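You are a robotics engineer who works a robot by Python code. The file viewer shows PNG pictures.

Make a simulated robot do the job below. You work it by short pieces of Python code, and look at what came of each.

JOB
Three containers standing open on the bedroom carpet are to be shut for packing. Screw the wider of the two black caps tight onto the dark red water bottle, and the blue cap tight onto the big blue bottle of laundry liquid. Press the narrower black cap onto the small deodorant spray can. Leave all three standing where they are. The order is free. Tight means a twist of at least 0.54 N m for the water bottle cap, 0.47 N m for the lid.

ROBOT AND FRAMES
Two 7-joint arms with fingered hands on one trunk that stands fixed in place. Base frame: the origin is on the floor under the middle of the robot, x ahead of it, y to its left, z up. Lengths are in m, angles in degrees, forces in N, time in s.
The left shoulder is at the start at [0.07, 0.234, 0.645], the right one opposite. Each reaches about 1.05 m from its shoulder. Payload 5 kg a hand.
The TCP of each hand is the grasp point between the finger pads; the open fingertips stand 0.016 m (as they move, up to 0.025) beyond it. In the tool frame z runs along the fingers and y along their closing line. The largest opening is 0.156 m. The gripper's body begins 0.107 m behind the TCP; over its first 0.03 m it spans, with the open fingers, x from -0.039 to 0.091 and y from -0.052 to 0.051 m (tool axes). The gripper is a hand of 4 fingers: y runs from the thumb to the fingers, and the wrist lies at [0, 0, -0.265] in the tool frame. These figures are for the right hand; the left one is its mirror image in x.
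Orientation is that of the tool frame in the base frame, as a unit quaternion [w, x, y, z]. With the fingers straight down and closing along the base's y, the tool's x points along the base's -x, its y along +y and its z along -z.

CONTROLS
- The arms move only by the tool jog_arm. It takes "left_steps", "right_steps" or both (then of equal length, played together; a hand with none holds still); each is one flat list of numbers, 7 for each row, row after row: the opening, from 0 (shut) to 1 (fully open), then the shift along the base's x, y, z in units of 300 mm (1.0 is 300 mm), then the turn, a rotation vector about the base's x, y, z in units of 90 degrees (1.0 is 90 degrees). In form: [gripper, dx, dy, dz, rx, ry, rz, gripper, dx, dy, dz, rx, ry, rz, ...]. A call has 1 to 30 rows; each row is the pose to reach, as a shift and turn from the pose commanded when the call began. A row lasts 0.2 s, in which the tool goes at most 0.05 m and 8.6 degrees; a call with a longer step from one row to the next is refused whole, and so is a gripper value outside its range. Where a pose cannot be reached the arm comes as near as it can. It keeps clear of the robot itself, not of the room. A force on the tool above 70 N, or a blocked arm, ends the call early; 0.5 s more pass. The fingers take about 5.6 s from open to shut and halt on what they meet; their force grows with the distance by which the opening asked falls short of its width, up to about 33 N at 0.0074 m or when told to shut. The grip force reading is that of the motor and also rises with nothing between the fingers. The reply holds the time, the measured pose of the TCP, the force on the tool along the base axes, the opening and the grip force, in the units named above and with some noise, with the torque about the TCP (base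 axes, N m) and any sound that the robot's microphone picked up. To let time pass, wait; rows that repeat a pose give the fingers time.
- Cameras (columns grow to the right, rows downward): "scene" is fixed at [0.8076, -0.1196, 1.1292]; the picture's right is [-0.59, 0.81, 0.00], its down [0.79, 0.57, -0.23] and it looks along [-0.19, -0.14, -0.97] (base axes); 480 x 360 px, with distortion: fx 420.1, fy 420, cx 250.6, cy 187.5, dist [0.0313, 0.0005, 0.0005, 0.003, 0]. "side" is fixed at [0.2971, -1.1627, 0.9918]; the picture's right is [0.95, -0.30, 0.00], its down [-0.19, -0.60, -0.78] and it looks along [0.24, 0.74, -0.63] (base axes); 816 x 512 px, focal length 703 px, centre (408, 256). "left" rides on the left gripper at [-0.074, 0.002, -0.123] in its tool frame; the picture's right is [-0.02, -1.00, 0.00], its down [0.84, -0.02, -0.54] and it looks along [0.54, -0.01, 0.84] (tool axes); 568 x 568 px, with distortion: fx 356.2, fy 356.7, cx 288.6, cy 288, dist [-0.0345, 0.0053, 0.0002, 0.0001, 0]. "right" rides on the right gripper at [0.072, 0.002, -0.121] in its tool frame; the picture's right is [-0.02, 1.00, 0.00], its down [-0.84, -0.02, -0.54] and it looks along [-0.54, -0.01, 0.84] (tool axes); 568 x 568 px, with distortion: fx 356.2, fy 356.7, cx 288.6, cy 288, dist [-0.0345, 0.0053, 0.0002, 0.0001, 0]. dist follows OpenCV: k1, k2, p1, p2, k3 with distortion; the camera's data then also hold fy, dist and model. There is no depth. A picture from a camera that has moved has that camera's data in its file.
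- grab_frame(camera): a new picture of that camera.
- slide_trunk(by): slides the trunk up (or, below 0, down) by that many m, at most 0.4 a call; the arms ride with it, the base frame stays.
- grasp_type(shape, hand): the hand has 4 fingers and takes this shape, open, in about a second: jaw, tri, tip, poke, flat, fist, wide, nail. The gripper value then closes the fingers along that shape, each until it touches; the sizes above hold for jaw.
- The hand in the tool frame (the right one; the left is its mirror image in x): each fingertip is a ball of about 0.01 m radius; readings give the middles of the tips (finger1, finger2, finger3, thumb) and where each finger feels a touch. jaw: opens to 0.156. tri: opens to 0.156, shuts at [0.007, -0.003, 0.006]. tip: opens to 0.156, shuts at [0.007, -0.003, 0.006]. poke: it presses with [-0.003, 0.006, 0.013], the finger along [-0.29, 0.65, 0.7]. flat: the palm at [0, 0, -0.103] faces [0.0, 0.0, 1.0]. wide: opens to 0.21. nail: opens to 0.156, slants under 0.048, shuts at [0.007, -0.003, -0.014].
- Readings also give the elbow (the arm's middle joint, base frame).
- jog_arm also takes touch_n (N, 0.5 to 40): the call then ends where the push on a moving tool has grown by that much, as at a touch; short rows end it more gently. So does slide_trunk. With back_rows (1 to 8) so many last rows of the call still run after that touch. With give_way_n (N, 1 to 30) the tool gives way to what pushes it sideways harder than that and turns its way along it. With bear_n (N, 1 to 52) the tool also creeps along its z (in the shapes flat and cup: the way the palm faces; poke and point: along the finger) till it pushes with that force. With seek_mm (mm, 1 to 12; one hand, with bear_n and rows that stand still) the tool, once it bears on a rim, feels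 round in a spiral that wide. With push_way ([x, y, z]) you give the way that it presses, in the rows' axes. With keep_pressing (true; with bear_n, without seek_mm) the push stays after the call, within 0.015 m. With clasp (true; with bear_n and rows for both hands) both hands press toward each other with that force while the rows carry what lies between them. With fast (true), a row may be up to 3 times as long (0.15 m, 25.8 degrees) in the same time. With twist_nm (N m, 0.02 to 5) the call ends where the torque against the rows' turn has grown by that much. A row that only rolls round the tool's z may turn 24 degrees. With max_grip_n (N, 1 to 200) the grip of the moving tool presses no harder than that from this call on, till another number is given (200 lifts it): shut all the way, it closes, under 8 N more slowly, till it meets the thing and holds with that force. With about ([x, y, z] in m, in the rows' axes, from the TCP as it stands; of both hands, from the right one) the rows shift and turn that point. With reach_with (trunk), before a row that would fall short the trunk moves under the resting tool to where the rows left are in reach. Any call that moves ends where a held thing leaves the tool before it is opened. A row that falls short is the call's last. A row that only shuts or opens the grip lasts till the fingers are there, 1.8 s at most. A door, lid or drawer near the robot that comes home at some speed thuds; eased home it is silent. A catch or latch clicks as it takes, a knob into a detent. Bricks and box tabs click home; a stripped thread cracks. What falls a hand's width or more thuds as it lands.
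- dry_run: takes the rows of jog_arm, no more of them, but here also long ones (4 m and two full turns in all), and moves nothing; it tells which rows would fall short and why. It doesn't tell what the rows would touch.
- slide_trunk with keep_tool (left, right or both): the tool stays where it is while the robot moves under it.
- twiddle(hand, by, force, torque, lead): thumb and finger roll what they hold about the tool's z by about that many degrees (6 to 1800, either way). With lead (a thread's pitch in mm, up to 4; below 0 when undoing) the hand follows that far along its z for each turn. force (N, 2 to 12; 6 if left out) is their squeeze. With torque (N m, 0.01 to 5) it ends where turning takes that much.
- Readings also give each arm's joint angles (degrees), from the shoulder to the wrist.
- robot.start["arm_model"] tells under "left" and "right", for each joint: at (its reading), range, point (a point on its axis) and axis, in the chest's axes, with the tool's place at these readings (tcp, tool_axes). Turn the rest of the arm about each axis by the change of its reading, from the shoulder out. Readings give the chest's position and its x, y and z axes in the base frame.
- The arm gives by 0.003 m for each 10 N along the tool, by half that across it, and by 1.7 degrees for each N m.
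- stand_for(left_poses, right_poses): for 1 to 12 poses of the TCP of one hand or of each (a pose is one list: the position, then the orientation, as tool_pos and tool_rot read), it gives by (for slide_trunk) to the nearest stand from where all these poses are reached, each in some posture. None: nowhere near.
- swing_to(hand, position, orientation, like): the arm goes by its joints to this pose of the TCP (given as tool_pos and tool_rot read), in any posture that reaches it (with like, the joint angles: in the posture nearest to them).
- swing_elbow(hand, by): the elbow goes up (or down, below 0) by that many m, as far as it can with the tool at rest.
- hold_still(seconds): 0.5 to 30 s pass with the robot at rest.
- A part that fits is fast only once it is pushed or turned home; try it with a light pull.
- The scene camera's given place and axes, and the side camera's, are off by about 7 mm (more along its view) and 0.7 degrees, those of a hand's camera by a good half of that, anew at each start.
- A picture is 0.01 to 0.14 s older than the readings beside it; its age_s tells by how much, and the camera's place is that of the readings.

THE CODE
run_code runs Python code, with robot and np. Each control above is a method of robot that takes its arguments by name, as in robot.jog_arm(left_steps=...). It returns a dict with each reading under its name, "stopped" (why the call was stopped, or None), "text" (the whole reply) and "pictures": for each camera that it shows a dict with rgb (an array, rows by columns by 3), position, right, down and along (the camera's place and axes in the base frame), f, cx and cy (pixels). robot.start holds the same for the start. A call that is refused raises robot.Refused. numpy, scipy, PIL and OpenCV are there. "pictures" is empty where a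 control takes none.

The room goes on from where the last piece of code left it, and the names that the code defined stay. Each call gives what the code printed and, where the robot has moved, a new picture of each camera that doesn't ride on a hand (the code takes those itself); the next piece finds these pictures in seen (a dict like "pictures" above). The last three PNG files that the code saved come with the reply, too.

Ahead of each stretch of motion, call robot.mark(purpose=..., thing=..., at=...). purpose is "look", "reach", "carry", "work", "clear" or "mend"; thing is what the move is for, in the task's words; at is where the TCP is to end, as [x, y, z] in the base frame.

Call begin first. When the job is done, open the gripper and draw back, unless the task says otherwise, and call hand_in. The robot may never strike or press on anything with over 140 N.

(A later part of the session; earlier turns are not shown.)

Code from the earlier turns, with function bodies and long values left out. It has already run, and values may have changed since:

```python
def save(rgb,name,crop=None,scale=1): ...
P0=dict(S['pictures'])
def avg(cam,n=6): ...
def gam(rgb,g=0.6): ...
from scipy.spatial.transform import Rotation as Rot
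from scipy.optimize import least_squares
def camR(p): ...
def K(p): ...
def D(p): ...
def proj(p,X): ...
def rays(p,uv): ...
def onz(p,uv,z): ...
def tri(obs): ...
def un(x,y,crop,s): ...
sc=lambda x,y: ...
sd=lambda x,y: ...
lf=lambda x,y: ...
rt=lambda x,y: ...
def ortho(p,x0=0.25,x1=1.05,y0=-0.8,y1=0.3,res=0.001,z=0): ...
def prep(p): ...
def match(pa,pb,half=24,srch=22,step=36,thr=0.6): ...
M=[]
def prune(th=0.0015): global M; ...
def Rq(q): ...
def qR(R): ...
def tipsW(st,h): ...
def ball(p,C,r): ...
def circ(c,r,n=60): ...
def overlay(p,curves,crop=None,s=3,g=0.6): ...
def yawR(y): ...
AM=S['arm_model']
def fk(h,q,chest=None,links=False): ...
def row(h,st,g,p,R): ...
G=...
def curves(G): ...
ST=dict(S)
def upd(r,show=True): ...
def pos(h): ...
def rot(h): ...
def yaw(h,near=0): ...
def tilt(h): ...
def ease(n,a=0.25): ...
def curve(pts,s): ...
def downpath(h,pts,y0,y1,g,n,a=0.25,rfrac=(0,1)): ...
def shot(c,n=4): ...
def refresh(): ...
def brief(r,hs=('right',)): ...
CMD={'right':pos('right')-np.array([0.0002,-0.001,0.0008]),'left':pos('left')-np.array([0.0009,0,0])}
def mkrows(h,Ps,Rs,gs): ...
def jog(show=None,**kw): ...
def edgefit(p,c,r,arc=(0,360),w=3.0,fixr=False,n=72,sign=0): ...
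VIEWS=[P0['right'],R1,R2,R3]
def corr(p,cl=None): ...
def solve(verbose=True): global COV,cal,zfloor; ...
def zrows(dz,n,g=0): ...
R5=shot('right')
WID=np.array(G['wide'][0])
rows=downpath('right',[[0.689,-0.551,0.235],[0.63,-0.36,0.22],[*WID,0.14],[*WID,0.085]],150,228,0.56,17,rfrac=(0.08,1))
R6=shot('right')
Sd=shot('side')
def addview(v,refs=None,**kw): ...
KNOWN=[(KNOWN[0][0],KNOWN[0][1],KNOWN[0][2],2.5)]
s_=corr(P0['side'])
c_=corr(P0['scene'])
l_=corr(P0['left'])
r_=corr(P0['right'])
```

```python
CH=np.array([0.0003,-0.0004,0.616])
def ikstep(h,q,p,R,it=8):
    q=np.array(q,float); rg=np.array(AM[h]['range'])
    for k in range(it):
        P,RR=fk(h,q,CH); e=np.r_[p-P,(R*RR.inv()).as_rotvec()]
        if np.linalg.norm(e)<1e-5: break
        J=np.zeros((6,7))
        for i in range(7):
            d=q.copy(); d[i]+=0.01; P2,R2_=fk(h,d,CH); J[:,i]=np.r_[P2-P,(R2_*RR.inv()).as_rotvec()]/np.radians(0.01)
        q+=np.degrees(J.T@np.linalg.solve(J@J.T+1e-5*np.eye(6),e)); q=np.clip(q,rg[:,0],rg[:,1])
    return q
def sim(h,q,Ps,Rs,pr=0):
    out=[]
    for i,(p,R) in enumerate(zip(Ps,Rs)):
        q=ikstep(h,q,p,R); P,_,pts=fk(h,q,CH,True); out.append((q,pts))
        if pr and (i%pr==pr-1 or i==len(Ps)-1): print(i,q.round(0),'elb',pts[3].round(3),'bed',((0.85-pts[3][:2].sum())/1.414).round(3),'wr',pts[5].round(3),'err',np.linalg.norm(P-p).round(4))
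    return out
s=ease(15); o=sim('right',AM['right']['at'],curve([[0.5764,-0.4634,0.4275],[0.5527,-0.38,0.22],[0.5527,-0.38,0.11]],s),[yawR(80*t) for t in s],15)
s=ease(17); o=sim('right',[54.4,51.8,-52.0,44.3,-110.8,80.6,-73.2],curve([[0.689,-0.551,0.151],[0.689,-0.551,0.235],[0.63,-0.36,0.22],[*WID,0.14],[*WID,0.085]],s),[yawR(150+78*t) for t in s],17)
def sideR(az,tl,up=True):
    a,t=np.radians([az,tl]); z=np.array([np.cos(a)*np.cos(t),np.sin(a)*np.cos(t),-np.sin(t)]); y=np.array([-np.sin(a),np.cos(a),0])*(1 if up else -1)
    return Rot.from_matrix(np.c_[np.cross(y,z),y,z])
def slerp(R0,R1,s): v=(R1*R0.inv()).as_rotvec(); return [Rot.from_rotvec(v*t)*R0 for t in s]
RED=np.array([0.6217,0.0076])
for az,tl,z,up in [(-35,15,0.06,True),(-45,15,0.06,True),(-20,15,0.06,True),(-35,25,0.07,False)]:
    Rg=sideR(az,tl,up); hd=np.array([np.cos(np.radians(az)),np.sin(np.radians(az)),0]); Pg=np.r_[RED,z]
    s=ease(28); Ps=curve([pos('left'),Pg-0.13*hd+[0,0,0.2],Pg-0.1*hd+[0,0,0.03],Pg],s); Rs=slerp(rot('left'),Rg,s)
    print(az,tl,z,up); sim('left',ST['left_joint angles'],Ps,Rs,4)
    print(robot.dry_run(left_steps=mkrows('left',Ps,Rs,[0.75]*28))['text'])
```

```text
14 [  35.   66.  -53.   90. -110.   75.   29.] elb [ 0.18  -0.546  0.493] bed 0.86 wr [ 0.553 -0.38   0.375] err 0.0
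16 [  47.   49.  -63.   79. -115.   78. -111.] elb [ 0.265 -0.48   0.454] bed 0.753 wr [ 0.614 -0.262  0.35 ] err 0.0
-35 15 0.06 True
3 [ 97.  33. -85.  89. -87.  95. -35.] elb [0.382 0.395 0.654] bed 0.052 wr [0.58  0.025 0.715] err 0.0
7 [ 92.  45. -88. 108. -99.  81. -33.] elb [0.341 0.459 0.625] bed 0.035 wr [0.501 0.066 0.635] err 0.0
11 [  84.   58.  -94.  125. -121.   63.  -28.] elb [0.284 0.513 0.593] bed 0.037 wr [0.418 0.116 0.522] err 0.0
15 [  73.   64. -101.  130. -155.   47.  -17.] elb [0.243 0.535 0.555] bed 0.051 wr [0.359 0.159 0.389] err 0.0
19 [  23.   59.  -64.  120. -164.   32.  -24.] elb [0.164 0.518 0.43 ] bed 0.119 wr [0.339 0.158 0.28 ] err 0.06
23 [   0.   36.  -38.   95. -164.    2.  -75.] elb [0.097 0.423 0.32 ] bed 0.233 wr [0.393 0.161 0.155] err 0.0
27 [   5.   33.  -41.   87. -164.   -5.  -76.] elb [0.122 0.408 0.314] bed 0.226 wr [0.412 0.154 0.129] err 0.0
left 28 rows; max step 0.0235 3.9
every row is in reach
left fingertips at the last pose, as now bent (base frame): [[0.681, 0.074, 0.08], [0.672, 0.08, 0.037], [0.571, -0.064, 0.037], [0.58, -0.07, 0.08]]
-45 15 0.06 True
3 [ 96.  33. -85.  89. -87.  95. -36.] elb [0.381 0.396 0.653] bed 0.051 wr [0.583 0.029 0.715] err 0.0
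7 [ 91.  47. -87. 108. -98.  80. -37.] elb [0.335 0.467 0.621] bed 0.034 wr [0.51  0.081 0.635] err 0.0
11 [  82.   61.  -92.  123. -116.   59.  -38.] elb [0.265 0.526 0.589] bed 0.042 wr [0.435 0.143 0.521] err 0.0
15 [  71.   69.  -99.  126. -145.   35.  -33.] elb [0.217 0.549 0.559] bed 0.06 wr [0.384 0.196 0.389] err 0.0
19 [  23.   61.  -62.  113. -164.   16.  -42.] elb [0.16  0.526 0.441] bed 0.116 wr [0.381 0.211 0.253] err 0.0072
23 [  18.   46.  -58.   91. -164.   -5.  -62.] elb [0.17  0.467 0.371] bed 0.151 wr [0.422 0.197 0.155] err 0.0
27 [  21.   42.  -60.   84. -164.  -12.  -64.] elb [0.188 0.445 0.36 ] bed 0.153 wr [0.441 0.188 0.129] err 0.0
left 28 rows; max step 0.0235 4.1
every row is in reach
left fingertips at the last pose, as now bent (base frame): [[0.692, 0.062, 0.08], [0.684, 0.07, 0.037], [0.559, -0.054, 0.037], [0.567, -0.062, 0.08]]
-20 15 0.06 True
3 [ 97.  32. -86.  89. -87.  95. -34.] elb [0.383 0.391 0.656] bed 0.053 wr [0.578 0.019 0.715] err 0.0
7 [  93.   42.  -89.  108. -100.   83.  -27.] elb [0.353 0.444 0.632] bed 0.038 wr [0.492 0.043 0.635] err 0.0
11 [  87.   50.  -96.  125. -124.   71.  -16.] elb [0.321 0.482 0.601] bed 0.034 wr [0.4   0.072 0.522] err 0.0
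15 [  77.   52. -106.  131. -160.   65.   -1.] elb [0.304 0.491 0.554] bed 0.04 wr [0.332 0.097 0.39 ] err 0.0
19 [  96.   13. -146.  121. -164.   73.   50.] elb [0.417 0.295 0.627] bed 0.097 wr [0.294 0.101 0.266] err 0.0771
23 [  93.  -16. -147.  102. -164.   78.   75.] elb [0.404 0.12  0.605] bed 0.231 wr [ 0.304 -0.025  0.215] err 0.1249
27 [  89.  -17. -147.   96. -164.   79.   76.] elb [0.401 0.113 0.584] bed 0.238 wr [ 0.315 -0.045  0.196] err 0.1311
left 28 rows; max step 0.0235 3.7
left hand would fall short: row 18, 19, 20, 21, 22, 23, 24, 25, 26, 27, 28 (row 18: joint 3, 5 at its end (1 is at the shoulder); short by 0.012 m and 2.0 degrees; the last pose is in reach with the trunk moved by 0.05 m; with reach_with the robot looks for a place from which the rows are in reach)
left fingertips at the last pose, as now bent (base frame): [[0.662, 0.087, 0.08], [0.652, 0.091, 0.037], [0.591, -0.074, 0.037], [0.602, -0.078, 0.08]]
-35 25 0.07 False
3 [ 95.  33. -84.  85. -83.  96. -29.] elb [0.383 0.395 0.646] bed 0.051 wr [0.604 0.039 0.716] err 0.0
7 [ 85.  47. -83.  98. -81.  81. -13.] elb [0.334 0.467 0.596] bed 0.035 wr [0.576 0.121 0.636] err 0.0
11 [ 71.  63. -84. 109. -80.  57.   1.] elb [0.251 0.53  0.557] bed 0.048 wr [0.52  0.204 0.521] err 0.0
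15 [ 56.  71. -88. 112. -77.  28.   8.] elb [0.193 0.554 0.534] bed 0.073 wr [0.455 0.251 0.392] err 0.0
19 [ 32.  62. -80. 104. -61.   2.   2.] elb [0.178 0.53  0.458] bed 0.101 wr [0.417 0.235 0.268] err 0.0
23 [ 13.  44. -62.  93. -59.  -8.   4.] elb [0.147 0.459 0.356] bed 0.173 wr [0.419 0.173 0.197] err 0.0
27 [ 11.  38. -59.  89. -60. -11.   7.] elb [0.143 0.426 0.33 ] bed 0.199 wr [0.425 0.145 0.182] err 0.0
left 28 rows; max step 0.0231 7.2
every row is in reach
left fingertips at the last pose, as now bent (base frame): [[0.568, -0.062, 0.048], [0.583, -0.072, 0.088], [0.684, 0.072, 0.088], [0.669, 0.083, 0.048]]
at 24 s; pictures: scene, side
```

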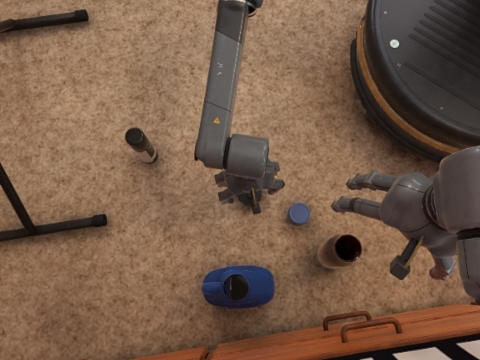

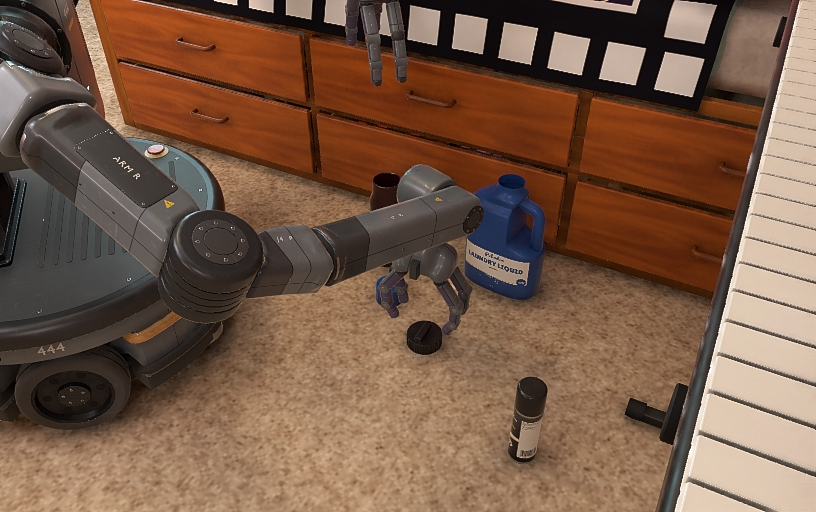

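```python
save(overlay(P0['scene'],[],(220,290,480,360),s=6),'a.png')
def rawplane(p,a,b):
    d=rays(p,[a,b]); n=np.cross(d[0],d[1]); n/=np.linalg.norm(n); return n,n@p['position']
def axis4(h,q):
    m=AM[h]; R=Rot.identity()
    for i in range(3):
        a=np.array(m['axis'][i]); R=R*Rot.from_rotvec(a/np.linalg.norm(a)*np.radians(q[i]-m['at'][i]))
    return R.apply(m['axis'][3])
NB=np.array([1,1,0])/2**.5; BED=0.85/2**.5
def bedclear(q):
    _,_,pts=fk('left',q,CH,True); an=abs(axis4('left',q)@NB)
    return BED-pts[3]@NB-(0.052*np.sqrt(1-an*an)+0.068*an)
print('now',bedclear(ST['left_joint angles']))
rg=np.array(AM['left']['range'])
def ikfix(p,R,j3,q0):
    def f(x):
        q=np.r_[x[:2],j3,x[2:]]; P,RR=fk('left',q,CH); return np.r_[(P-p)*3,(R*RR.inv()).as_rotvec()]
    idx=[0,1,3,4,5,6]; s=least_squares(f,np.array(q0)[idx],bounds=(rg[idx,0]+2,rg[idx,1]-2),x_scale=50,max_nfev=40)
    return np.r_[s.x[:2],j3,s.x[2:]],s.cost
for az,tl,z,up in [(-35,15,0.06,True),(-20,18,0.06,True),(-5,20,0.06,True),(-30,30,0.07,False),(-15,30,0.07,False),(0,32,0.07,False),(15,32,0.07,False)]:
    for j3 in (-140,-120,-100,-60,-30):
        q,c=ikfix(np.r_[RED,z],sideR(az,tl,up),j3,[70,30,0,85,-150,50,0] if up else [70,30,0,85,10,-50,0])
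        if c<1e-6:
            pts=fk('left',q,CH,True)[2]; print(az,tl,up,q.round(0),pts[3].round(2),pts[5].round(2),round(bedclear(q),3))
print('base',onz(l_,[[288,300]],0.05),tri([(l_,[388,420]),(c_,[394,43.5])]),tri([(l_,[187,417]),(s_,[155,149])]))
```

```text
now 0.0062887712462411025
-35 15 True [  16.   38.  -60.   81. -119.  -16. -111.] [0.16 0.43 0.34] [0.41 0.15 0.13] 0.096
-20 18 True [  -9.   15.  -30.   83. -105.   -9. -153.] [0.04 0.31 0.27] [0.39 0.09 0.14] 0.273
-30 30 False [  76.   32. -140.   94.  -39.  -43.   49.] [0.36 0.4  0.52] [0.42 0.12 0.2 ] 0.003
-30 30 False [  60.   41. -120.   93.  -42.  -37.   34.] [0.31 0.44 0.46] [0.42 0.12 0.2 ] 0.004
-30 30 False [  44.   44. -100.   93.  -43.  -31.   20.] [0.26 0.45 0.41] [0.42 0.12 0.2 ] 0.021
-30 30 False [ 10.  36. -60.  95. -33. -23. -20.] [0.14 0.42 0.32] [0.42 0.12 0.2 ] 0.124
-30 30 False [-11.  10. -30. 100.   1. -25. -87.] [0.03 0.28 0.27] [0.42 0.12 0.2 ] 0.304
-15 30 False [  74.   26. -140.   96.  -21.  -60.   45.] [0.38 0.37 0.5 ] [0.4  0.07 0.2 ] 0.014
-15 30 False [  58.   35. -120.   95.  -28.  -55.   30.] [0.32 0.41 0.44] [0.4  0.07 0.2 ] 0.019
-15 30 False [  41.   38. -100.   94.  -34.  -51.   18.] [0.26 0.42 0.39] [0.4  0.07 0.2 ] 0.038
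-15 30 False [  8.  29. -60.  93. -41. -39. -10.] [0.13 0.38 0.3 ] [0.4  0.07 0.2 ] 0.156
-15 30 False [-14.   3. -30.  94. -38. -25. -51.] [0.01 0.23 0.27] [0.4  0.07 0.2 ] 0.347
0 32 False [  75.   18. -140.   97.   -2.  -72.   48.] [0.39 0.32 0.5 ] [0.4  0.01 0.21] 0.03
0 32 False [  58.   27. -120.   95.  -14.  -71.   32.] [0.34 0.37 0.43] [0.4  0.01 0.21] 0.04
0 32 False [  41.   31. -100.   93.  -24.  -68.   19.] [0.27 0.38 0.37] [0.4  0.01 0.21] 0.058
0 32 False [  8.  21. -60.  90. -43. -55.  -6.] [0.13 0.33 0.28] [0.4  0.01 0.21] 0.191
0 32 False [-13.  -5. -30.  89. -59. -35. -30.] [0.02 0.19 0.27] [0.4  0.01 0.21] 0.375
15 32 False [  75.    9. -140.   93.   15.  -82.   54.] [0.4  0.26 0.5 ] [ 0.4  -0.05  0.21] 0.057
15 32 False [  58.   19. -120.   90.   -2.  -84.   38.] [0.35 0.32 0.42] [ 0.4  -0.05  0.21] 0.069
15 32 False [  41.   22. -100.   88.  -17.  -82.   24.] [0.29 0.33 0.36] [ 0.4  -0.05  0.21] 0.084
15 32 False [  9.  12. -60.  83. -46. -68.   1.] [0.14 0.28 0.27] [ 0.4  -0.05  0.21] 0.224
15 32 False [-11. -12. -30.  81. -73. -47. -14.] [0.04 0.15 0.28] [ 0.4  -0.05  0.21] 0.39
base [[0.2748 0.0034 0.05  ]] (array([ 0.1888, -0.1645,  0.2619]), [array([-0.,  0.]), array([-0.,  0.])]) (array([0.1874, 0.1635, 0.2655]), [array([-0.3,  0.5]), array([0.3, 0.4])])
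at 24 s; pictures: a.png
```

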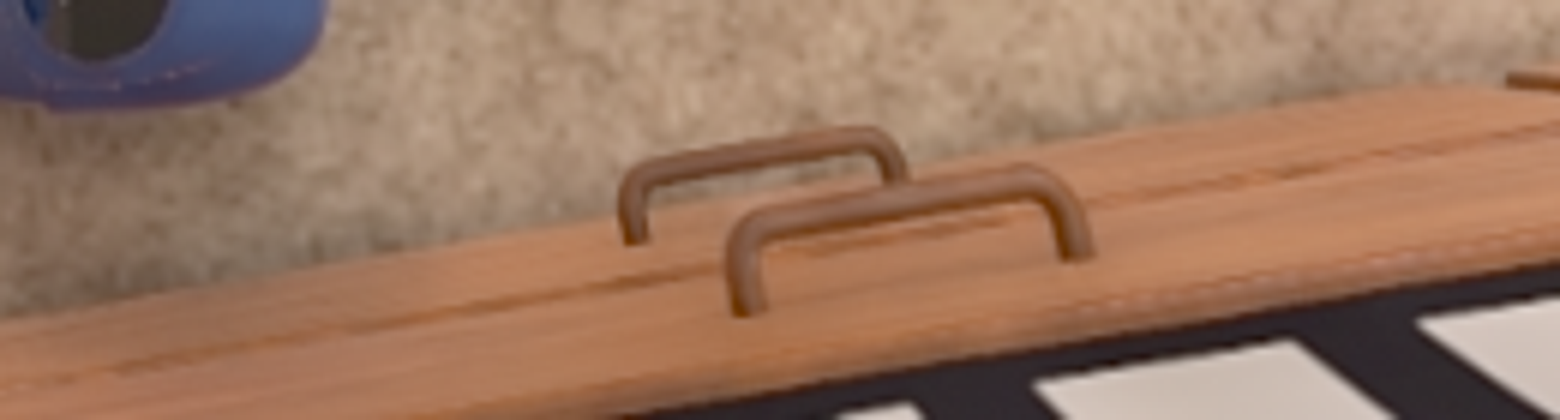

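```python
A=lambda x,y:un(x,y,(220,290),6); B=lambda x,y:un(x,y,(100,0),2.2)
n,d=rawplane(s_,B(676,88),B(1180,188))
for uv in (A(1033,383),A(1292,338),A(1417,322),A(912,402)):
    rr=rays(c_,uv)[0]; X=c_['position']+rr*(d-n@c_['position'])/(n@rr); print(X,X[:2].sum())
print(tri([(c_,A(748,312)),(s_,B(778,222))]),tri([(c_,A(1077,256)),(s_,B(684,205))]))
print('handle bar',tri([(c_,A(890,200)),(s_,B(722,222))]))
save(overlay(P0['side'],[],(600,0,816,130),s=6),'a.png')
```

```text
[0.7628 0.1181 0.4253] 0.8809071976525152
[0.7146 0.1655 0.4254] 0.880111836759905
[0.6924 0.1893 0.4248] 0.8817025290310279
[0.7849 0.0956 0.4255] 0.8804492113823059
(array([0.7884, 0.076 , 0.3209]), [array([ 0.4, -0.2]), array([0.4, 0.1])]) (array([0.718 , 0.1476, 0.3156]), [array([-0.1,  0.1]), array([-0.1, -0. ])])
handle bar (array([0.7377, 0.0928, 0.3209]), [array([-0.1,  0.1]), array([-0.1, -0. ])])
at 24 s; pictures: a.png
```

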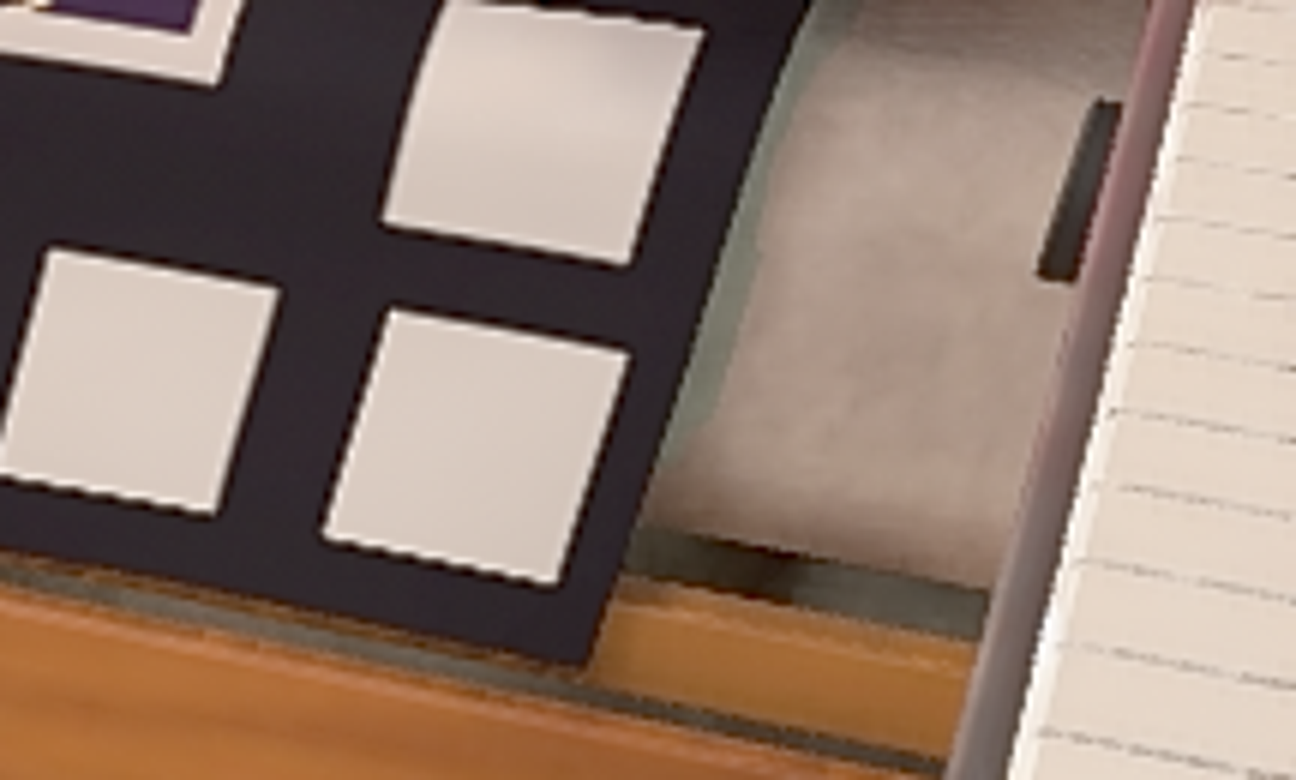

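```python
import time
def mk(h):
    m=AM[h]; ax=np.array(m['axis'],float); ax/=np.linalg.norm(ax,axis=1)[:,None]
    Ks=np.array([[[0,-a[2],a[1]],[a[2],0,-a[0]],[-a[1],a[0],0]] for a in ax])
    return ax,np.array(m['point']),Ks,Ks@Ks,np.array(m['at']),np.array(m['tcp']),np.array(m['tool_axes']).T
MK={h:mk(h) for h in AM}
def fkb(h,Q):
    ax,pt,K1,K2,at,tcp,TA=MK[h]; N=len(Q); R=np.tile(np.eye(3),(N,1,1)); t=np.tile(CH,(N,1)); P=[];A_=[]
    th=np.radians(Q-at)
    for i in range(7):
        p=R@pt[i]+t; P.append(p); A_.append(R@ax[i])
        R=R@(np.eye(3)+np.sin(th[:,i])[:,None,None]*K1[i]+(1-np.cos(th[:,i]))[:,None,None]*K2[i]); t=p-R@pt[i]
    return R@tcp+t,R@TA,np.stack(P,1),np.stack(A_,1)
def ikb(h,Q,Pt,Rt,it=3):
    for k in range(it):
        T,R,P,A_=fkb(h,Q); E=Rt@R.transpose(0,2,1)
        e=np.c_[Pt-T,0.5*np.c_[E[:,2,1]-E[:,1,2],E[:,0,2]-E[:,2,0],E[:,1,0]-E[:,0,1]]]
        J=np.concatenate([np.cross(A_,T[:,None]-P),A_],2).transpose(0,2,1)
        dq=(J.transpose(0,2,1)@np.linalg.solve(J@J.transpose(0,2,1)+1e-5*np.eye(6),e[...,None]))[...,0]
        Q=Q+np.clip(np.degrees(dq),-15,15)
    return Q
HP=np.array([[0,0,-0.14,0.058],[-0.078,0,-0.125,0.025]]+[[a*0.022,b*0.09,-0.04,0.015] for a in(-1,1) for b in(-1,1)]+[[a*0.022,b*0.08,0.006,0.011] for a in(-1,1) for b in(-1,1)])
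def dcyl(X,c,r,top):
    a=np.linalg.norm(X[...,:2]-c,axis=-1)-r; b=X[...,2]-top
    return np.hypot(np.maximum(a,0),np.maximum(b,0))+np.minimum(np.maximum(a,b),0)
def dbed(X):
    v=X@NB; u=(X[...,0]-X[...,1])/2**.5; z=X[...,2]
    d=np.minimum(0.881/2**.5-v,np.hypot(np.maximum(0.865/2**.5-v,0),np.maximum(z-0.41,0)))
    for uh in(0.456,-0.17):
        for zh in(0.13,0.32): d=np.minimum(d,np.sqrt((0.83/2**.5-v)**2+np.maximum(abs(u-uh)-0.05,0)**2+(z-zh)**2)-0.006)
    return d
def clear(Q):
    T,R,P,A_=fkb('left',Q); an=abs(A_[:,3]@NB)
    H=T[:,None]+np.einsum('nij,kj->nki',R,HP[:,:3]); el=P[:,3]; wr=P[:,5]; mid=(el+wr)/2
    return np.c_[dbed(el)-(0.052*np.sqrt(1-an*an)+0.068*an),np.minimum(dbed(wr)-0.08,(dbed(H)-HP[:,3]).min(1)),
       (dcyl(H,RED,0.036,0.205)-HP[:,3]).min(1),np.minimum.reduce([dcyl(el,0,0.3,0.26)-0.075,dcyl(mid,0,0.3,0.26)-0.06,dcyl(wr,0,0.3,0.26)-0.075,(dcyl(H,0,0.3,0.26)-HP[:,3]).min(1)])]
NR=30; sE=ease(NR,0.2)
def lpath(x):
    az,tl=x[0],16; Pg=np.r_[RED,0.058]; Rg=sideR(az,tl); hd=Rg.apply([0,0,1])
    Ps=curve([CMD['left'],x[1:4],x[4:7],Pg-0.08*hd,Pg],sE)
    v=(Rg*rot('left').inv()).as_rotvec(); u=np.clip(sE/0.93,0,1)[:,None]
    V=u*v+3*u*(1-u)**2*x[7:10]+3*u*u*(1-u)*x[10:13]
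    return Ps,Rot.from_rotvec(V)*rot('left')
def evalp(X,q0,full=False):
    pr=[lpath(x) for x in X]; Ps=np.array([p[0] for p in pr]); Rs=np.array([p[1].as_matrix() for p in pr])
    Q=np.tile(q0,(len(X),1)).astype(float); C=[];QQ=[Q]
    for i in range(NR):
        Q=ikb('left',Q,Ps[:,i],Rs[:,i]); C.append(clear(Q)); QQ.append(Q)
    C=np.array(C); QQ=np.array(QQ)
    if full: return C[:,0],QQ[:,0],Ps[0]
    pen=(np.maximum(np.array([0.035,0.05,0.03,0.035])-C,0)**2).sum((0,2))*2000
    lim=(np.maximum(np.maximum(rg[:,0]+12-QQ,QQ-rg[:,1]+12),0)**2).sum((0,2))*0.002
    return pen+lim+(np.diff(QQ,axis=0)**2).sum((0,2))*0.0003+3*np.linalg.norm(np.diff(Ps,axis=1),axis=2).sum(1)+(X[:,7:]**2).sum(1)*0.4
def cem(q0,its=30,seed=0):
    rs=np.random.RandomState(seed); mu=np.r_[-45,0.56,0.04,0.36,0.52,0.1,0.2,np.zeros(6)]; Cv=np.diag(np.r_[12,[0.05]*6,[0.3]*6]**2)
    for it in range(its):
        X=rs.multivariate_normal(mu,Cv,160); X[0]=mu; f=evalp(X,q0); E=X[np.argsort(f)[:24]]
        Cv=0.6*Cv+0.4*((E-mu).T@(E-mu)/24); mu=E.mean(0)
    return mu,f.min()
t0=time.time(); qL=np.array(ST['left_joint angles']); xb,fb=cem(qL); print(xb,fb,time.time()-t0)
C,QQ,Ps=evalp(xb[None],qL,True)
for i in range(1,NR,2): print(QQ[i+1].round(0),Ps[i].round(3),C[i].round(3))
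```

```text
[-40.531    0.5496   0.1258   0.4222   0.4932   0.0181   0.4337  -1.1974  -0.5725  -0.1369  -0.2652  -0.1499  -0.1208] 10.404462906281523 3.7284698486328125
[ 97.  32. -84.  86. -85.  96. -36.] [0.605 0.016 0.472] [0.019 0.088 0.251 0.343]
[ 93.  44. -81.  99. -86.  85. -38.] [0.594 0.036 0.463] [0.004 0.079 0.233 0.329]
[ 85.  62. -77. 114. -87.  67. -46.] [0.574 0.066 0.447] [0.011 0.065 0.212 0.305]
[ 75.  80. -77. 126. -83.  45. -61.] [0.538 0.088 0.429] [0.048 0.064 0.198 0.264]
[ 70.  83. -79. 133. -87.  29. -64.] [0.512 0.052 0.422] [0.054 0.102 0.173 0.236]
[ 64.  82. -84. 132. -94.  15. -69.] [0.51  0.035 0.379] [0.044 0.116 0.127 0.184]
[ 59.  79. -89. 128. -97.   5. -78.] [0.515 0.033 0.331] [0.035 0.107 0.085 0.146]
[  46.   75.  -81.  123. -109.    0.  -77.] [0.523 0.035 0.284] [0.033 0.106 0.055 0.108]
[  30.   70.  -68.  118. -113.   -2.  -83.] [0.532 0.04  0.238] [0.042 0.097 0.046 0.079]
[  20.   65.  -62.  111. -116.   -4.  -91.] [0.543 0.043 0.192] [0.053 0.088 0.041 0.063]
[  16.   58.  -60.  104. -119.   -6.  -97.] [0.558 0.043 0.146] [0.06  0.073 0.04  0.061]
[  17.   52.  -62.   95. -124.  -11.  -99.] [0.577 0.037 0.103] [0.058 0.057 0.037 0.064]
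[  20.   46.  -65.   87. -128.  -14.  -98.] [0.6   0.025 0.073] [0.053 0.053 0.033 0.073]
[  23.   43.  -67.   82. -129.  -15.  -96.] [0.616 0.012 0.061] [0.051 0.048 0.033 0.078]
[  23.   42.  -67.   81. -130.  -15.  -95.] [0.622 0.008 0.058] [0.051 0.048 0.033 0.078]
at 24 s; pictures: none, as the robot has not moved
```

```python
P_,R_=fk('left',qL,CH)
for j3 in (-78,-70,-62,-55,-48):
    q,c=ikfix(P_,R_,j3,qL); print(q.round(0),c,fk('left',q,CH,True)[2][3].round(3),clear(q[None]).round(3))
q1,c=ikfix(P_,R_,-60,qL)
xb2,fb=cem(q1,40); print(xb2,fb)
C,QQ,Ps=evalp(xb2[None],q1,True)
for i in range(1,NR,2): print(QQ[i+1].round(0),Ps[i].round(3),C[i].round(3),fkb('left',QQ[i+1][None])[2][0,3].round(3))
for sd_ in (1,2,3):
    x,f=cem(qL,50,sd_); C,QQ,Ps=evalp(x[None],qL,True); print(x.round(2),f,C.min(0))
```

```text
[ 93.  27. -78.  81. -89. 104. -36.] 4.76110662408439e-16 [0.397 0.365 0.64 ] [[0.031 0.091 0.256 0.347]]
[ 87.  26. -70.  81. -96. 108. -36.] 1.7859547357855759e-22 [0.4   0.357 0.611] [[0.026 0.091 0.256 0.347]]
[  82.   24.  -62.   81. -102.  113.  -37.] 1.7087026058888006e-13 [0.403 0.347 0.582] [[0.025 0.091 0.256 0.322]]
[  76.   24.  -55.   84. -107.  113.  -38.] 0.0021627181880338837 [0.397 0.35  0.551] [[0.022 0.088 0.247 0.296]]
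[  69.   24.  -48.   87. -112.  113.  -39.] 0.009371318727586796 [0.388 0.352 0.52 ] [[0.023 0.083 0.234 0.268]]
[-39.8803   0.6392  -0.209    0.3724   0.4363  -0.0358   0.1899  -0.5112   0.6209  -0.0747  -0.6514   0.4316   0.055 ] 4.4241677316774295
[  80.   22.  -60.   81. -103.  113.  -37.] [0.609 0.001 0.471] [0.027 0.095 0.249 0.312] [0.404 0.34  0.572]
[  77.   21.  -59.   79. -102.  109.  -39.] [ 0.612 -0.024  0.458] [0.03  0.1   0.227 0.298] [0.404 0.333 0.559]
[  74.   19.  -58.   77. -101.  103.  -43.] [ 0.615 -0.064  0.435] [0.036 0.099 0.193 0.275] [0.402 0.322 0.536]
[  68.   18.  -57.   78. -101.   94.  -46.] [ 0.613 -0.109  0.401] [0.043 0.108 0.15  0.244] [0.395 0.314 0.505]
[  61.   19.  -57.   82. -102.   85.  -50.] [ 0.599 -0.142  0.358] [0.048 0.126 0.108 0.21 ] [0.378 0.32  0.468]
[  53.   25.  -57.   92. -105.   75.  -52.] [ 0.568 -0.143  0.312] [0.037 0.142 0.074 0.183] [0.344 0.356 0.43 ]
[  44.   34.  -57.  103. -107.   65.  -56.] [ 0.533 -0.118  0.276] [0.032 0.151 0.045 0.176] [0.295 0.408 0.407]
[  35.   44.  -57.  112. -111.   53.  -61.] [ 0.501 -0.086  0.242] [0.035 0.15  0.029 0.134] [0.239 0.459 0.404]
[  26.   53.  -57.  117. -116.   38.  -67.] [ 0.479 -0.051  0.204] [0.043 0.156 0.037 0.085] [0.188 0.499 0.416]
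[  19.   59.  -59.  116. -121.   22.  -74.] [ 0.479 -0.013  0.163] [0.052 0.152 0.037 0.043] [0.154 0.521 0.429]
[  17.   59.  -60.  109. -126.    7.  -80.] [0.509 0.017 0.127] [0.057 0.125 0.029 0.038] [0.146 0.52  0.425]
[  12.   53.  -56.  100. -136.   -3.  -84.] [0.552 0.033 0.094] [0.067 0.083 0.031 0.052] [0.138 0.496 0.391]
[  12.   44.  -54.   89. -142.  -10.  -89.] [0.592 0.026 0.071] [0.072 0.062 0.032 0.063] [0.144 0.46  0.356]
[  16.   41.  -57.   84. -143.  -11.  -87.] [0.615 0.013 0.061] [0.067 0.05  0.033 0.066] [0.166 0.443 0.349]
[  17.   40.  -58.   83. -144.  -11.  -86.] [0.622 0.008 0.058] [0.066 0.048 0.033 0.067] [0.173 0.437 0.347]
[-39.5    0.56   0.12   0.44   0.5    0.01   0.43  -1.39  -0.5    0.06  -0.36  -0.26   0.01] 10.287125771452253 [0.0032 0.0484 0.0326 0.0518]
[-39.63   0.48  -0.28   0.39   0.46   0.09   0.46   0.27   0.56  -0.43  -0.78  -0.24  -0.09] 9.073927604978396 [0.0034 0.0483 0.0329 0.0611]
[-39.79   0.55   0.12   0.44   0.49   0.01   0.46  -1.36  -0.4    0.05  -0.3   -0.26  -0.04] 10.27049133454908 [0.003  0.0482 0.0326 0.0528]
at 24 s; pictures: none, as the robot has not moved
```

```python
def clear(Q):
    T,R,P,A_=fkb('left',Q); an=abs(A_[:,3]@NB)
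    H=T[:,None]+np.einsum('nij,kj->nki',R,HP[:,:3]); el=P[:,3]; wr=P[:,5]; mid=(el+wr)/2
    return np.c_[dbed(el)-(0.052*np.sqrt(1-an*an)+0.068*an),np.minimum(dbed(wr)-0.08,(dbed(H)-HP[:,3]).min(1)),
       np.minimum((dcyl(H,RED,0.036,0.205)-HP[:,3]).min(1),(H[...,1]+0.165-HP[:,3]).min(1)),np.minimum.reduce([dcyl(el,0,0.3,0.26)-0.075,dcyl(mid,0,0.3,0.26)-0.06,dcyl(wr,0,0.3,0.26)-0.075,(dcyl(H,0,0.3,0.26)-HP[:,3]).min(1)])]
xb2,fb=cem(q1,45); print(xb2,fb)
C,QQ,Ps=evalp(xb2[None],q1,True)
for i in range(1,NR,2): print(QQ[i+1].round(0),Ps[i].round(3),C[i].round(3),fkb('left',QQ[i+1][None])[2][0,3].round(3))
# joint-linear alternative
from scipy.optimize import differential_evolution
ss=np.linspace(0,1,20)[:,None]
for az in (-40,-30):
  for back,up in ((0.09,0.0),(0.12,0.05),(0.14,0.1)):
    for j3 in (-45,-35,-25):
        Rg=sideR(az,16); q,c=ikfix(np.r_[RED,0.058+up]-back*Rg.apply([0,0,1]),Rg,j3,[10,45,0,100,-140,0,-80])
        print(az,back,up,q.round(0),round(c,5),clear(qL+(q-qL)*ss).min(0).round(3))
```

```text
[-39.7732   0.6408  -0.049    0.4583   0.4083  -0.0488   0.0994  -0.5035   1.0857   0.0463  -0.4471   0.9168   0.0512] 5.018915214368891
[  80.   22.  -60.   79. -103.  113.  -38.] [0.612 0.003 0.472] [0.028 0.093 0.063 0.312] [0.405 0.337 0.574]
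[  78.   20.  -59.   74. -100.  111.  -41.] [ 0.615 -0.017  0.455] [0.033 0.079 0.047 0.297] [0.406 0.326 0.56 ]
[ 72.  20. -57.  73. -97. 108. -44.] [ 0.604 -0.034  0.418] [0.034 0.06  0.035 0.268] [0.398 0.327 0.527]
[ 64.  22. -56.  76. -94. 103. -47.] [ 0.581 -0.044  0.372] [0.034 0.05  0.03  0.234] [0.38  0.341 0.486]
[ 57.  26. -55.  82. -92.  97. -51.] [ 0.555 -0.048  0.327] [0.032 0.052 0.028 0.207] [0.355 0.362 0.451]
[ 49.  30. -55.  88. -93.  90. -55.] [ 0.527 -0.049  0.283] [0.029 0.066 0.029 0.186] [0.323 0.387 0.424]
[ 42.  35. -55.  95. -96.  81. -60.] [ 0.499 -0.048  0.238] [0.034 0.084 0.032 0.164] [0.286 0.414 0.404]
[  34.   41.  -55.  103. -102.   70.  -65.] [ 0.475 -0.045  0.192] [0.034 0.106 0.037 0.126] [0.246 0.443 0.393]
[  27.   47.  -56.  108. -110.   56.  -69.] [ 0.457 -0.036  0.144] [0.041 0.136 0.047 0.091] [0.203 0.47  0.39 ]
[  19.   51.  -57.  109. -118.   39.  -75.] [ 0.463 -0.014  0.1  ] [0.053 0.148 0.056 0.053] [0.167 0.491 0.395]
[  15.   54.  -57.  107. -125.   21.  -81.] [0.503 0.015 0.087] [0.063 0.134 0.033 0.047] [0.148 0.502 0.402]
[  12.   51.  -55.   99. -135.    3.  -85.] [0.552 0.031 0.078] [0.068 0.09  0.029 0.053] [0.138 0.49  0.384]
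[  12.   44.  -54.   89. -144.  -10.  -88.] [0.593 0.025 0.068] [0.074 0.062 0.031 0.061] [0.144 0.457 0.353]
[  16.   41.  -56.   84. -145.  -10.  -86.] [0.615 0.013 0.06 ] [0.069 0.05  0.033 0.065] [0.165 0.442 0.347]
[  17.   40.  -57.   83. -145.  -10.  -86.] [0.622 0.008 0.058] [0.068 0.048 0.033 0.066] [0.171 0.436 0.345]
-40 0.09 0.0 [   2.   50.  -45.   98. -154.   -9.  -78.] 0.0 [ 0.01  -0.003 -0.009  0.051]
-40 0.09 0.0 [  -8.   46.  -35.  102. -162.   -6.  -76.] 0.0019 [ 0.012  0.012 -0.014  0.031]
-40 0.09 0.0 [ -18.   40.  -25.  107. -162.   -1.  -84.] 0.01347 [ 0.015  0.044 -0.013  0.004]
-40 0.12 0.05 [  -1.   60.  -45.  107. -131.  -11.  -97.] 0.0 [0.007 0.028 0.006 0.043]
-40 0.12 0.05 [  -7.   57.  -35.  110. -154.   -5.  -76.] 0.0 [ 0.008  0.014 -0.014  0.043]
-40 0.12 0.05 [ -18.   53.  -25.  114. -162.   -2.  -73.] 0.00242 [ 0.01   0.026 -0.005  0.023]
-40 0.14 0.1 [  -2.   68.  -45.  115. -112.  -13. -111.] 0.0 [ 0.004  0.04  -0.007  0.039]
-40 0.14 0.1 [ -10.   65.  -35.  116. -123.   -9. -102.] 0.0 [ 0.005  0.044 -0.004  0.039]
-40 0.14 0.1 [ -16.   62.  -25.  119. -150.   -2.  -77.] 0.0 [ 0.007  0.028 -0.002  0.039]
-30 0.09 0.0 [  -6.   43.  -45.   96. -110.  -16. -129.] 0.0 [ 0.014  0.068 -0.027 -0.003]
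-30 0.09 0.0 [ -12.   38.  -35.   97. -126.  -10. -118.] 0.0 [ 0.016  0.066 -0.025 -0.003]
-30 0.09 0.0 [ -17.   33.  -25.  103. -162.   -2.  -87.] 8e-05 [ 0.018  0.057 -0.02  -0.021]
-30 0.12 0.05 [ -10.   51.  -45.  108.  -92.  -19. -144.] 0.0 [ 0.011  0.076 -0.039 -0.017]
-30 0.12 0.05 [ -17.   46.  -35.  108. -100.  -13. -141.] 0.0 [ 0.013  0.085 -0.04  -0.017]
-30 0.12 0.05 [ -23.   40.  -25.  109. -119.   -5. -127.] 0.0 [ 0.016  0.091 -0.043 -0.017]
-30 0.14 0.1 [ -13.   59.  -45.  118.  -79.  -23. -153.] 0.0 [ 0.009  0.08  -0.02  -0.025]
-30 0.14 0.1 [ -21.   53.  -35.  118.  -82.  -17. -157.] 0.0 [ 0.011  0.088 -0.024 -0.025]
-30 0.14 0.1 [ -29.   43.  -25.  118.  -84.   -9. -163.] 0.0 [ 0.015  0.091 -0.045 -0.025]
at 24 s; pictures: none, as the robot has not moved
```

```python
WID=np.array([0.6143,-0.2609])
r=jog(right_steps=downpath('right',[[*WID,0.0208]],228,228,0.48,6,a=0.35))
r=jog(right_steps=[0,0,0,0,0,0,0],max_grip_n=25)
R7=shot('right'); save(overlay(R7,curves(G),s=2),'a.png')
c,rr,e=edgefit(R7,[*G['wide'][0],0.0247],0.0337,w=4); print(c,rr,e,rot('right').inv().apply(c-pos('right')))
```

```text
right 6 rows; max step 0.0163 0.1
clock: 26.0
right_tool_pos: [0.6136, -0.2615, 0.0207]
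right_tool_rot: [-0.001, 0.914, 0.406, -0.001]
right_ft_force: [0.4, 0.0, -0.4]
right_wrist_torque: [-0.03, -0.02, -0.01]
right_width: 0.0735
right_grasp_force: 0.2
right_shape: jaw
right_fingertips: [[0.0217, 0.0473, 0.0077], [-0.0223, 0.0464, 0.0066], [-0.0219, -0.0468, 0.0059], [0.0225, -0.0459, 0.0068]]
right_joint angles: [44.9, 44.8, -65.9, 71.5, -116.5, 71.6, -113.4]
right_elbow: [0.2688, -0.4617, 0.4334]
right joints allow a turn about the tool's z of: [310.0, -60.0]
right yaw 227.9 tilt [-0.15  0.06]
right read-cmd [-0.0007 -0.0006 -0.0001]
clock: 27.8
right_tool_pos: [0.6136, -0.2616, 0.0206]
right_tool_rot: [0.0, 0.914, 0.406, -0.001]
right_ft_force: [-0.4, -0.7, -0.5]
right_mean force: [-0.04, 0.12, 0.02]
right_wrist_torque: [0.03, 0.0, -0.01]
right_width: 0.0471
right_grasp_force: 24.8
right_shape: jaw
right_fingertips: [[0.0222, 0.0339, 0.0058], [-0.0216, 0.0331, 0.0056], [-0.0217, -0.031, 0.006], [0.0229, -0.0323, 0.006]]
right_touch: [[0.0192, 0.0294, 0.006], [-0.0183, 0.0276, 0.0061], [-0.0175, -0.0258, 0.0062], [0.0191, -0.0275, 0.0061]]
right_joint angles: [44.8, 44.9, -65.9, 71.6, -116.5, 71.5, -113.4]
right_elbow: [0.2688, -0.4617, 0.4334]
right joints allow a turn about the tool's z of: [310.0, -60.0]
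right yaw 227.9 tilt [-0.1  -0.05]
right read-cmd [-0.0007 -0.0007 -0.0002]
[ 0.6136 -0.2614  0.0247] 0.0336571602620015 0.0001678349112102101 [ 0.0001 -0.0002 -0.0041]
at 28 s; pictures: scene, side, a.png
```

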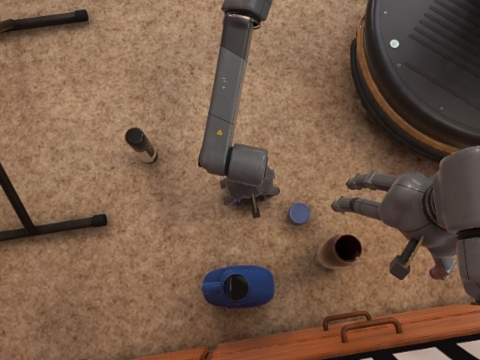

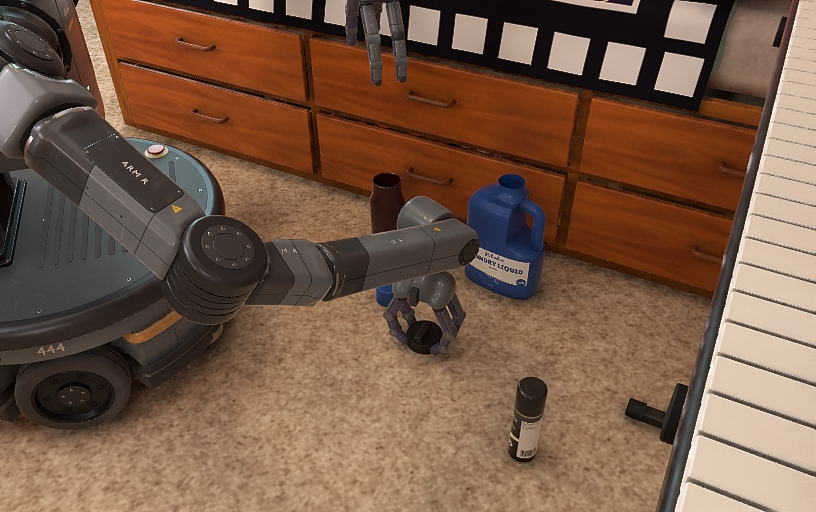

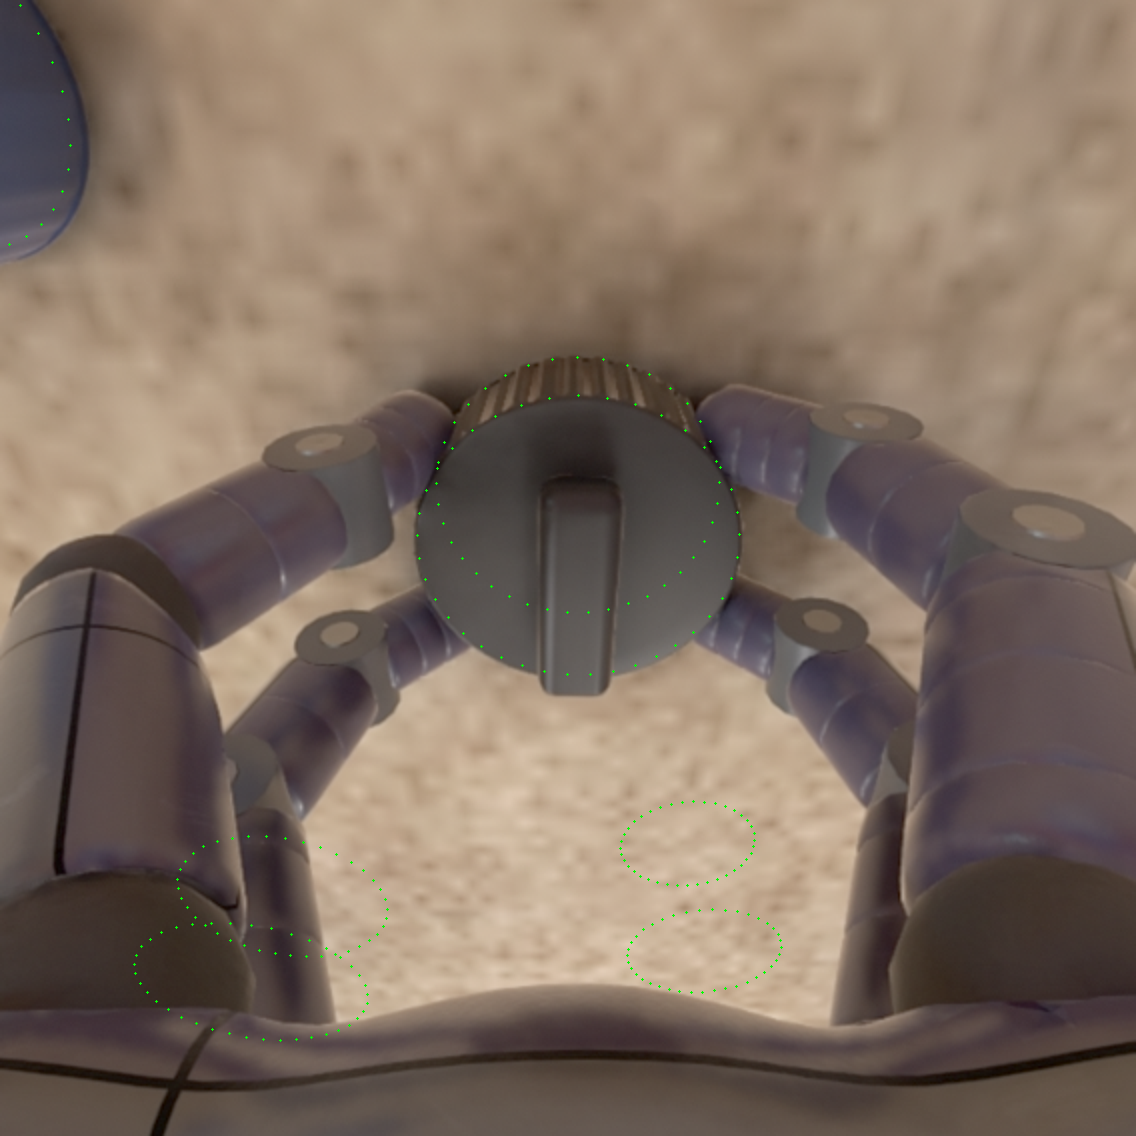

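```python
robot.mark(purpose='reach',thing='dark red water bottle, to hold it',at=[*RED,0.058])
brief(robot.swing_elbow(hand='left',by=-0.085),('left',))
qL2=np.array(ST['left_joint angles'])
C,QQ,Ps=evalp(xb2[None],qL2,True); print(C.min(0),QQ[-1].round(0))
LP,LR=lpath(xb2)
gs=np.r_[np.full(24,0.9),np.linspace(0.87,0.72,6)]
print(robot.dry_run(left_steps=mkrows('left',LP,LR,gs))['text'])
```

```text
clock: 29.2
left_tool_pos: [0.6089, 0.0119, 0.475]
left_tool_rot: [-0.001, -0.001, 1.0, 0.001]
left_ft_force: [0.5, 0.1, -0.5]
left_wrist_torque: [0.0, 0.01, 0.0]
left_width: 0.1558
left_grasp_force: 0.0
left_shape: jaw
left_fingertips: [[-0.0228, 0.0876, 0.0067], [0.0217, 0.0873, 0.0061], [0.022, -0.088, 0.0057], [-0.0222, -0.0881, 0.006]]
left_joint angles: [81.2, 23.4, -61.9, 81.3, -102.6, 112.8, -36.6]
left_elbow: [0.4019, 0.3453, 0.583]
left yaw 0.1 tilt [-0.11  0.11]
[0.026  0.0482 0.0281 0.0468] [  16.   39.  -56.   83. -148.  -10.  -83.]
left 30 rows; max step 0.0261 9.6
every row is in reach
left fingertips at the last pose, as now bent (base frame): [[0.687, 0.068, 0.078], [0.678, 0.076, 0.035], [0.565, -0.059, 0.035], [0.574, -0.067, 0.078]]
at 29 s; pictures: scene, side
```

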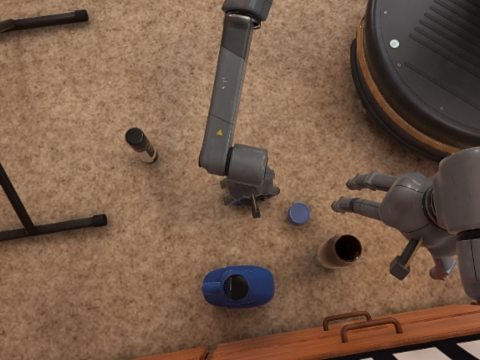

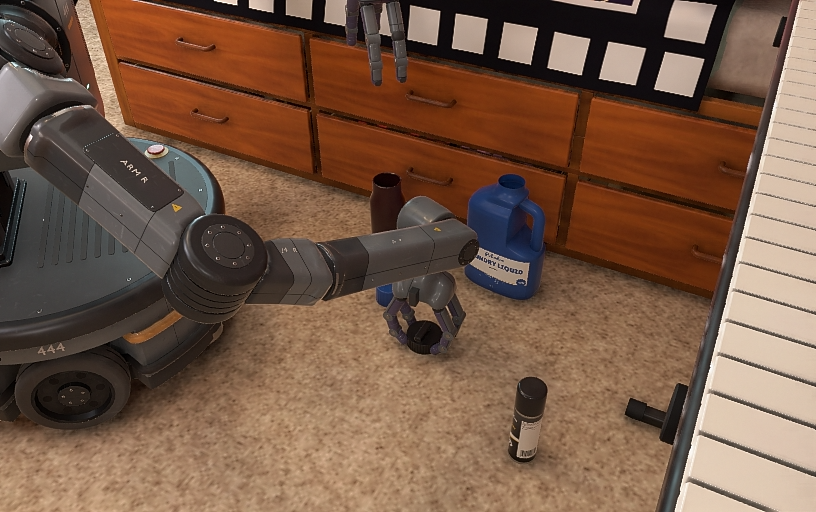

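```python
from scipy.spatial.transform import Slerp
from scipy.interpolate import interp1d
LPf=np.vstack([CMD['left'],LP]); LRf=Rot.concatenate([rot('left'),LR]); fP=interp1d(np.arange(31),LPf,axis=0); fR=Slerp(np.arange(31),LRf)
def seg(i0,i1,n,a=0.25):
    t=np.linspace(i0,i1,400); P=fP(t); R=fR(t)
    d=np.hypot(np.linalg.norm(np.diff(P,axis=0),axis=1)/0.035,np.degrees((R[1:]*R[:-1].inv()).magnitude())/8); L=np.r_[0,np.cumsum(d)]
    tt=np.clip(np.interp(ease(n,a)*L[-1],L,t),0,30); return fP(tt),fR(tt)
def predict(Ps,Rs):
    Q=np.array([ST['left_joint angles']],float); C=[]
    for p,R in zip(Ps,Rs): Q=ikb('left',Q,p[None],R.as_matrix()[None]); C.append(clear(Q)[0])
    return np.min(C,0),Q[0].round(0)
Ps,Rs=seg(0,10,8,0.2); print(predict(Ps,Rs))
r=jog(left_steps=mkrows('left',Ps,Rs,[0.88]*8))
Ps,Rs=seg(10,30,22,0.2); cl,qq=predict(Ps,Rs); print(cl,qq)
if not r['stopped'] and cl.min()>0.018:
    r=jog(left_steps=mkrows('left',Ps,Rs,np.r_[np.full(16,0.88),np.linspace(0.84,0.66,6)]))
    L1=shot('left'); save(overlay(L1,[circ([*RED,z],0.036) for z in (0.005,0.058)],s=2),'a.png')
```

```text
(array([0.0273, 0.0492, 0.0281, 0.2127]), array([ 58.,  26., -57.,  81., -91.,  96., -51.]))
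left 8 rows; max step 0.0307 5.8
clock: 31.3
left_tool_pos: [0.555, -0.0483, 0.3283]
left_tool_rot: [-0.136, 0.076, 0.962, -0.222]
left_ft_force: [0.1, -0.6, -0.1]
left_wrist_torque: [0.02, 0.01, -0.02]
left_width: 0.1352
left_grasp_force: 0.0
left_shape: jaw
left_fingertips: [[-0.0215, 0.0779, 0.0061], [0.0215, 0.0781, 0.0063], [0.0221, -0.0779, 0.0061], [-0.022, -0.0783, 0.0061]]
left_joint angles: [65.9, 30.3, -68.6, 81.7, -82.0, 89.2, -51.5]
left_elbow: [0.3661, 0.3855, 0.497]
left joints allow a turn about the tool's z of: [120.0, -220.0]
left yaw -12.3 tilt [-16.94 -23.31]
left read-cmd [ 0.0003 -0.0006  0.0015]
[0.017  0.0482 0.0276 0.0464] [  13.   38.  -50.   86. -167.   -6.  -67.]
at 31 s; pictures: scene, side
```

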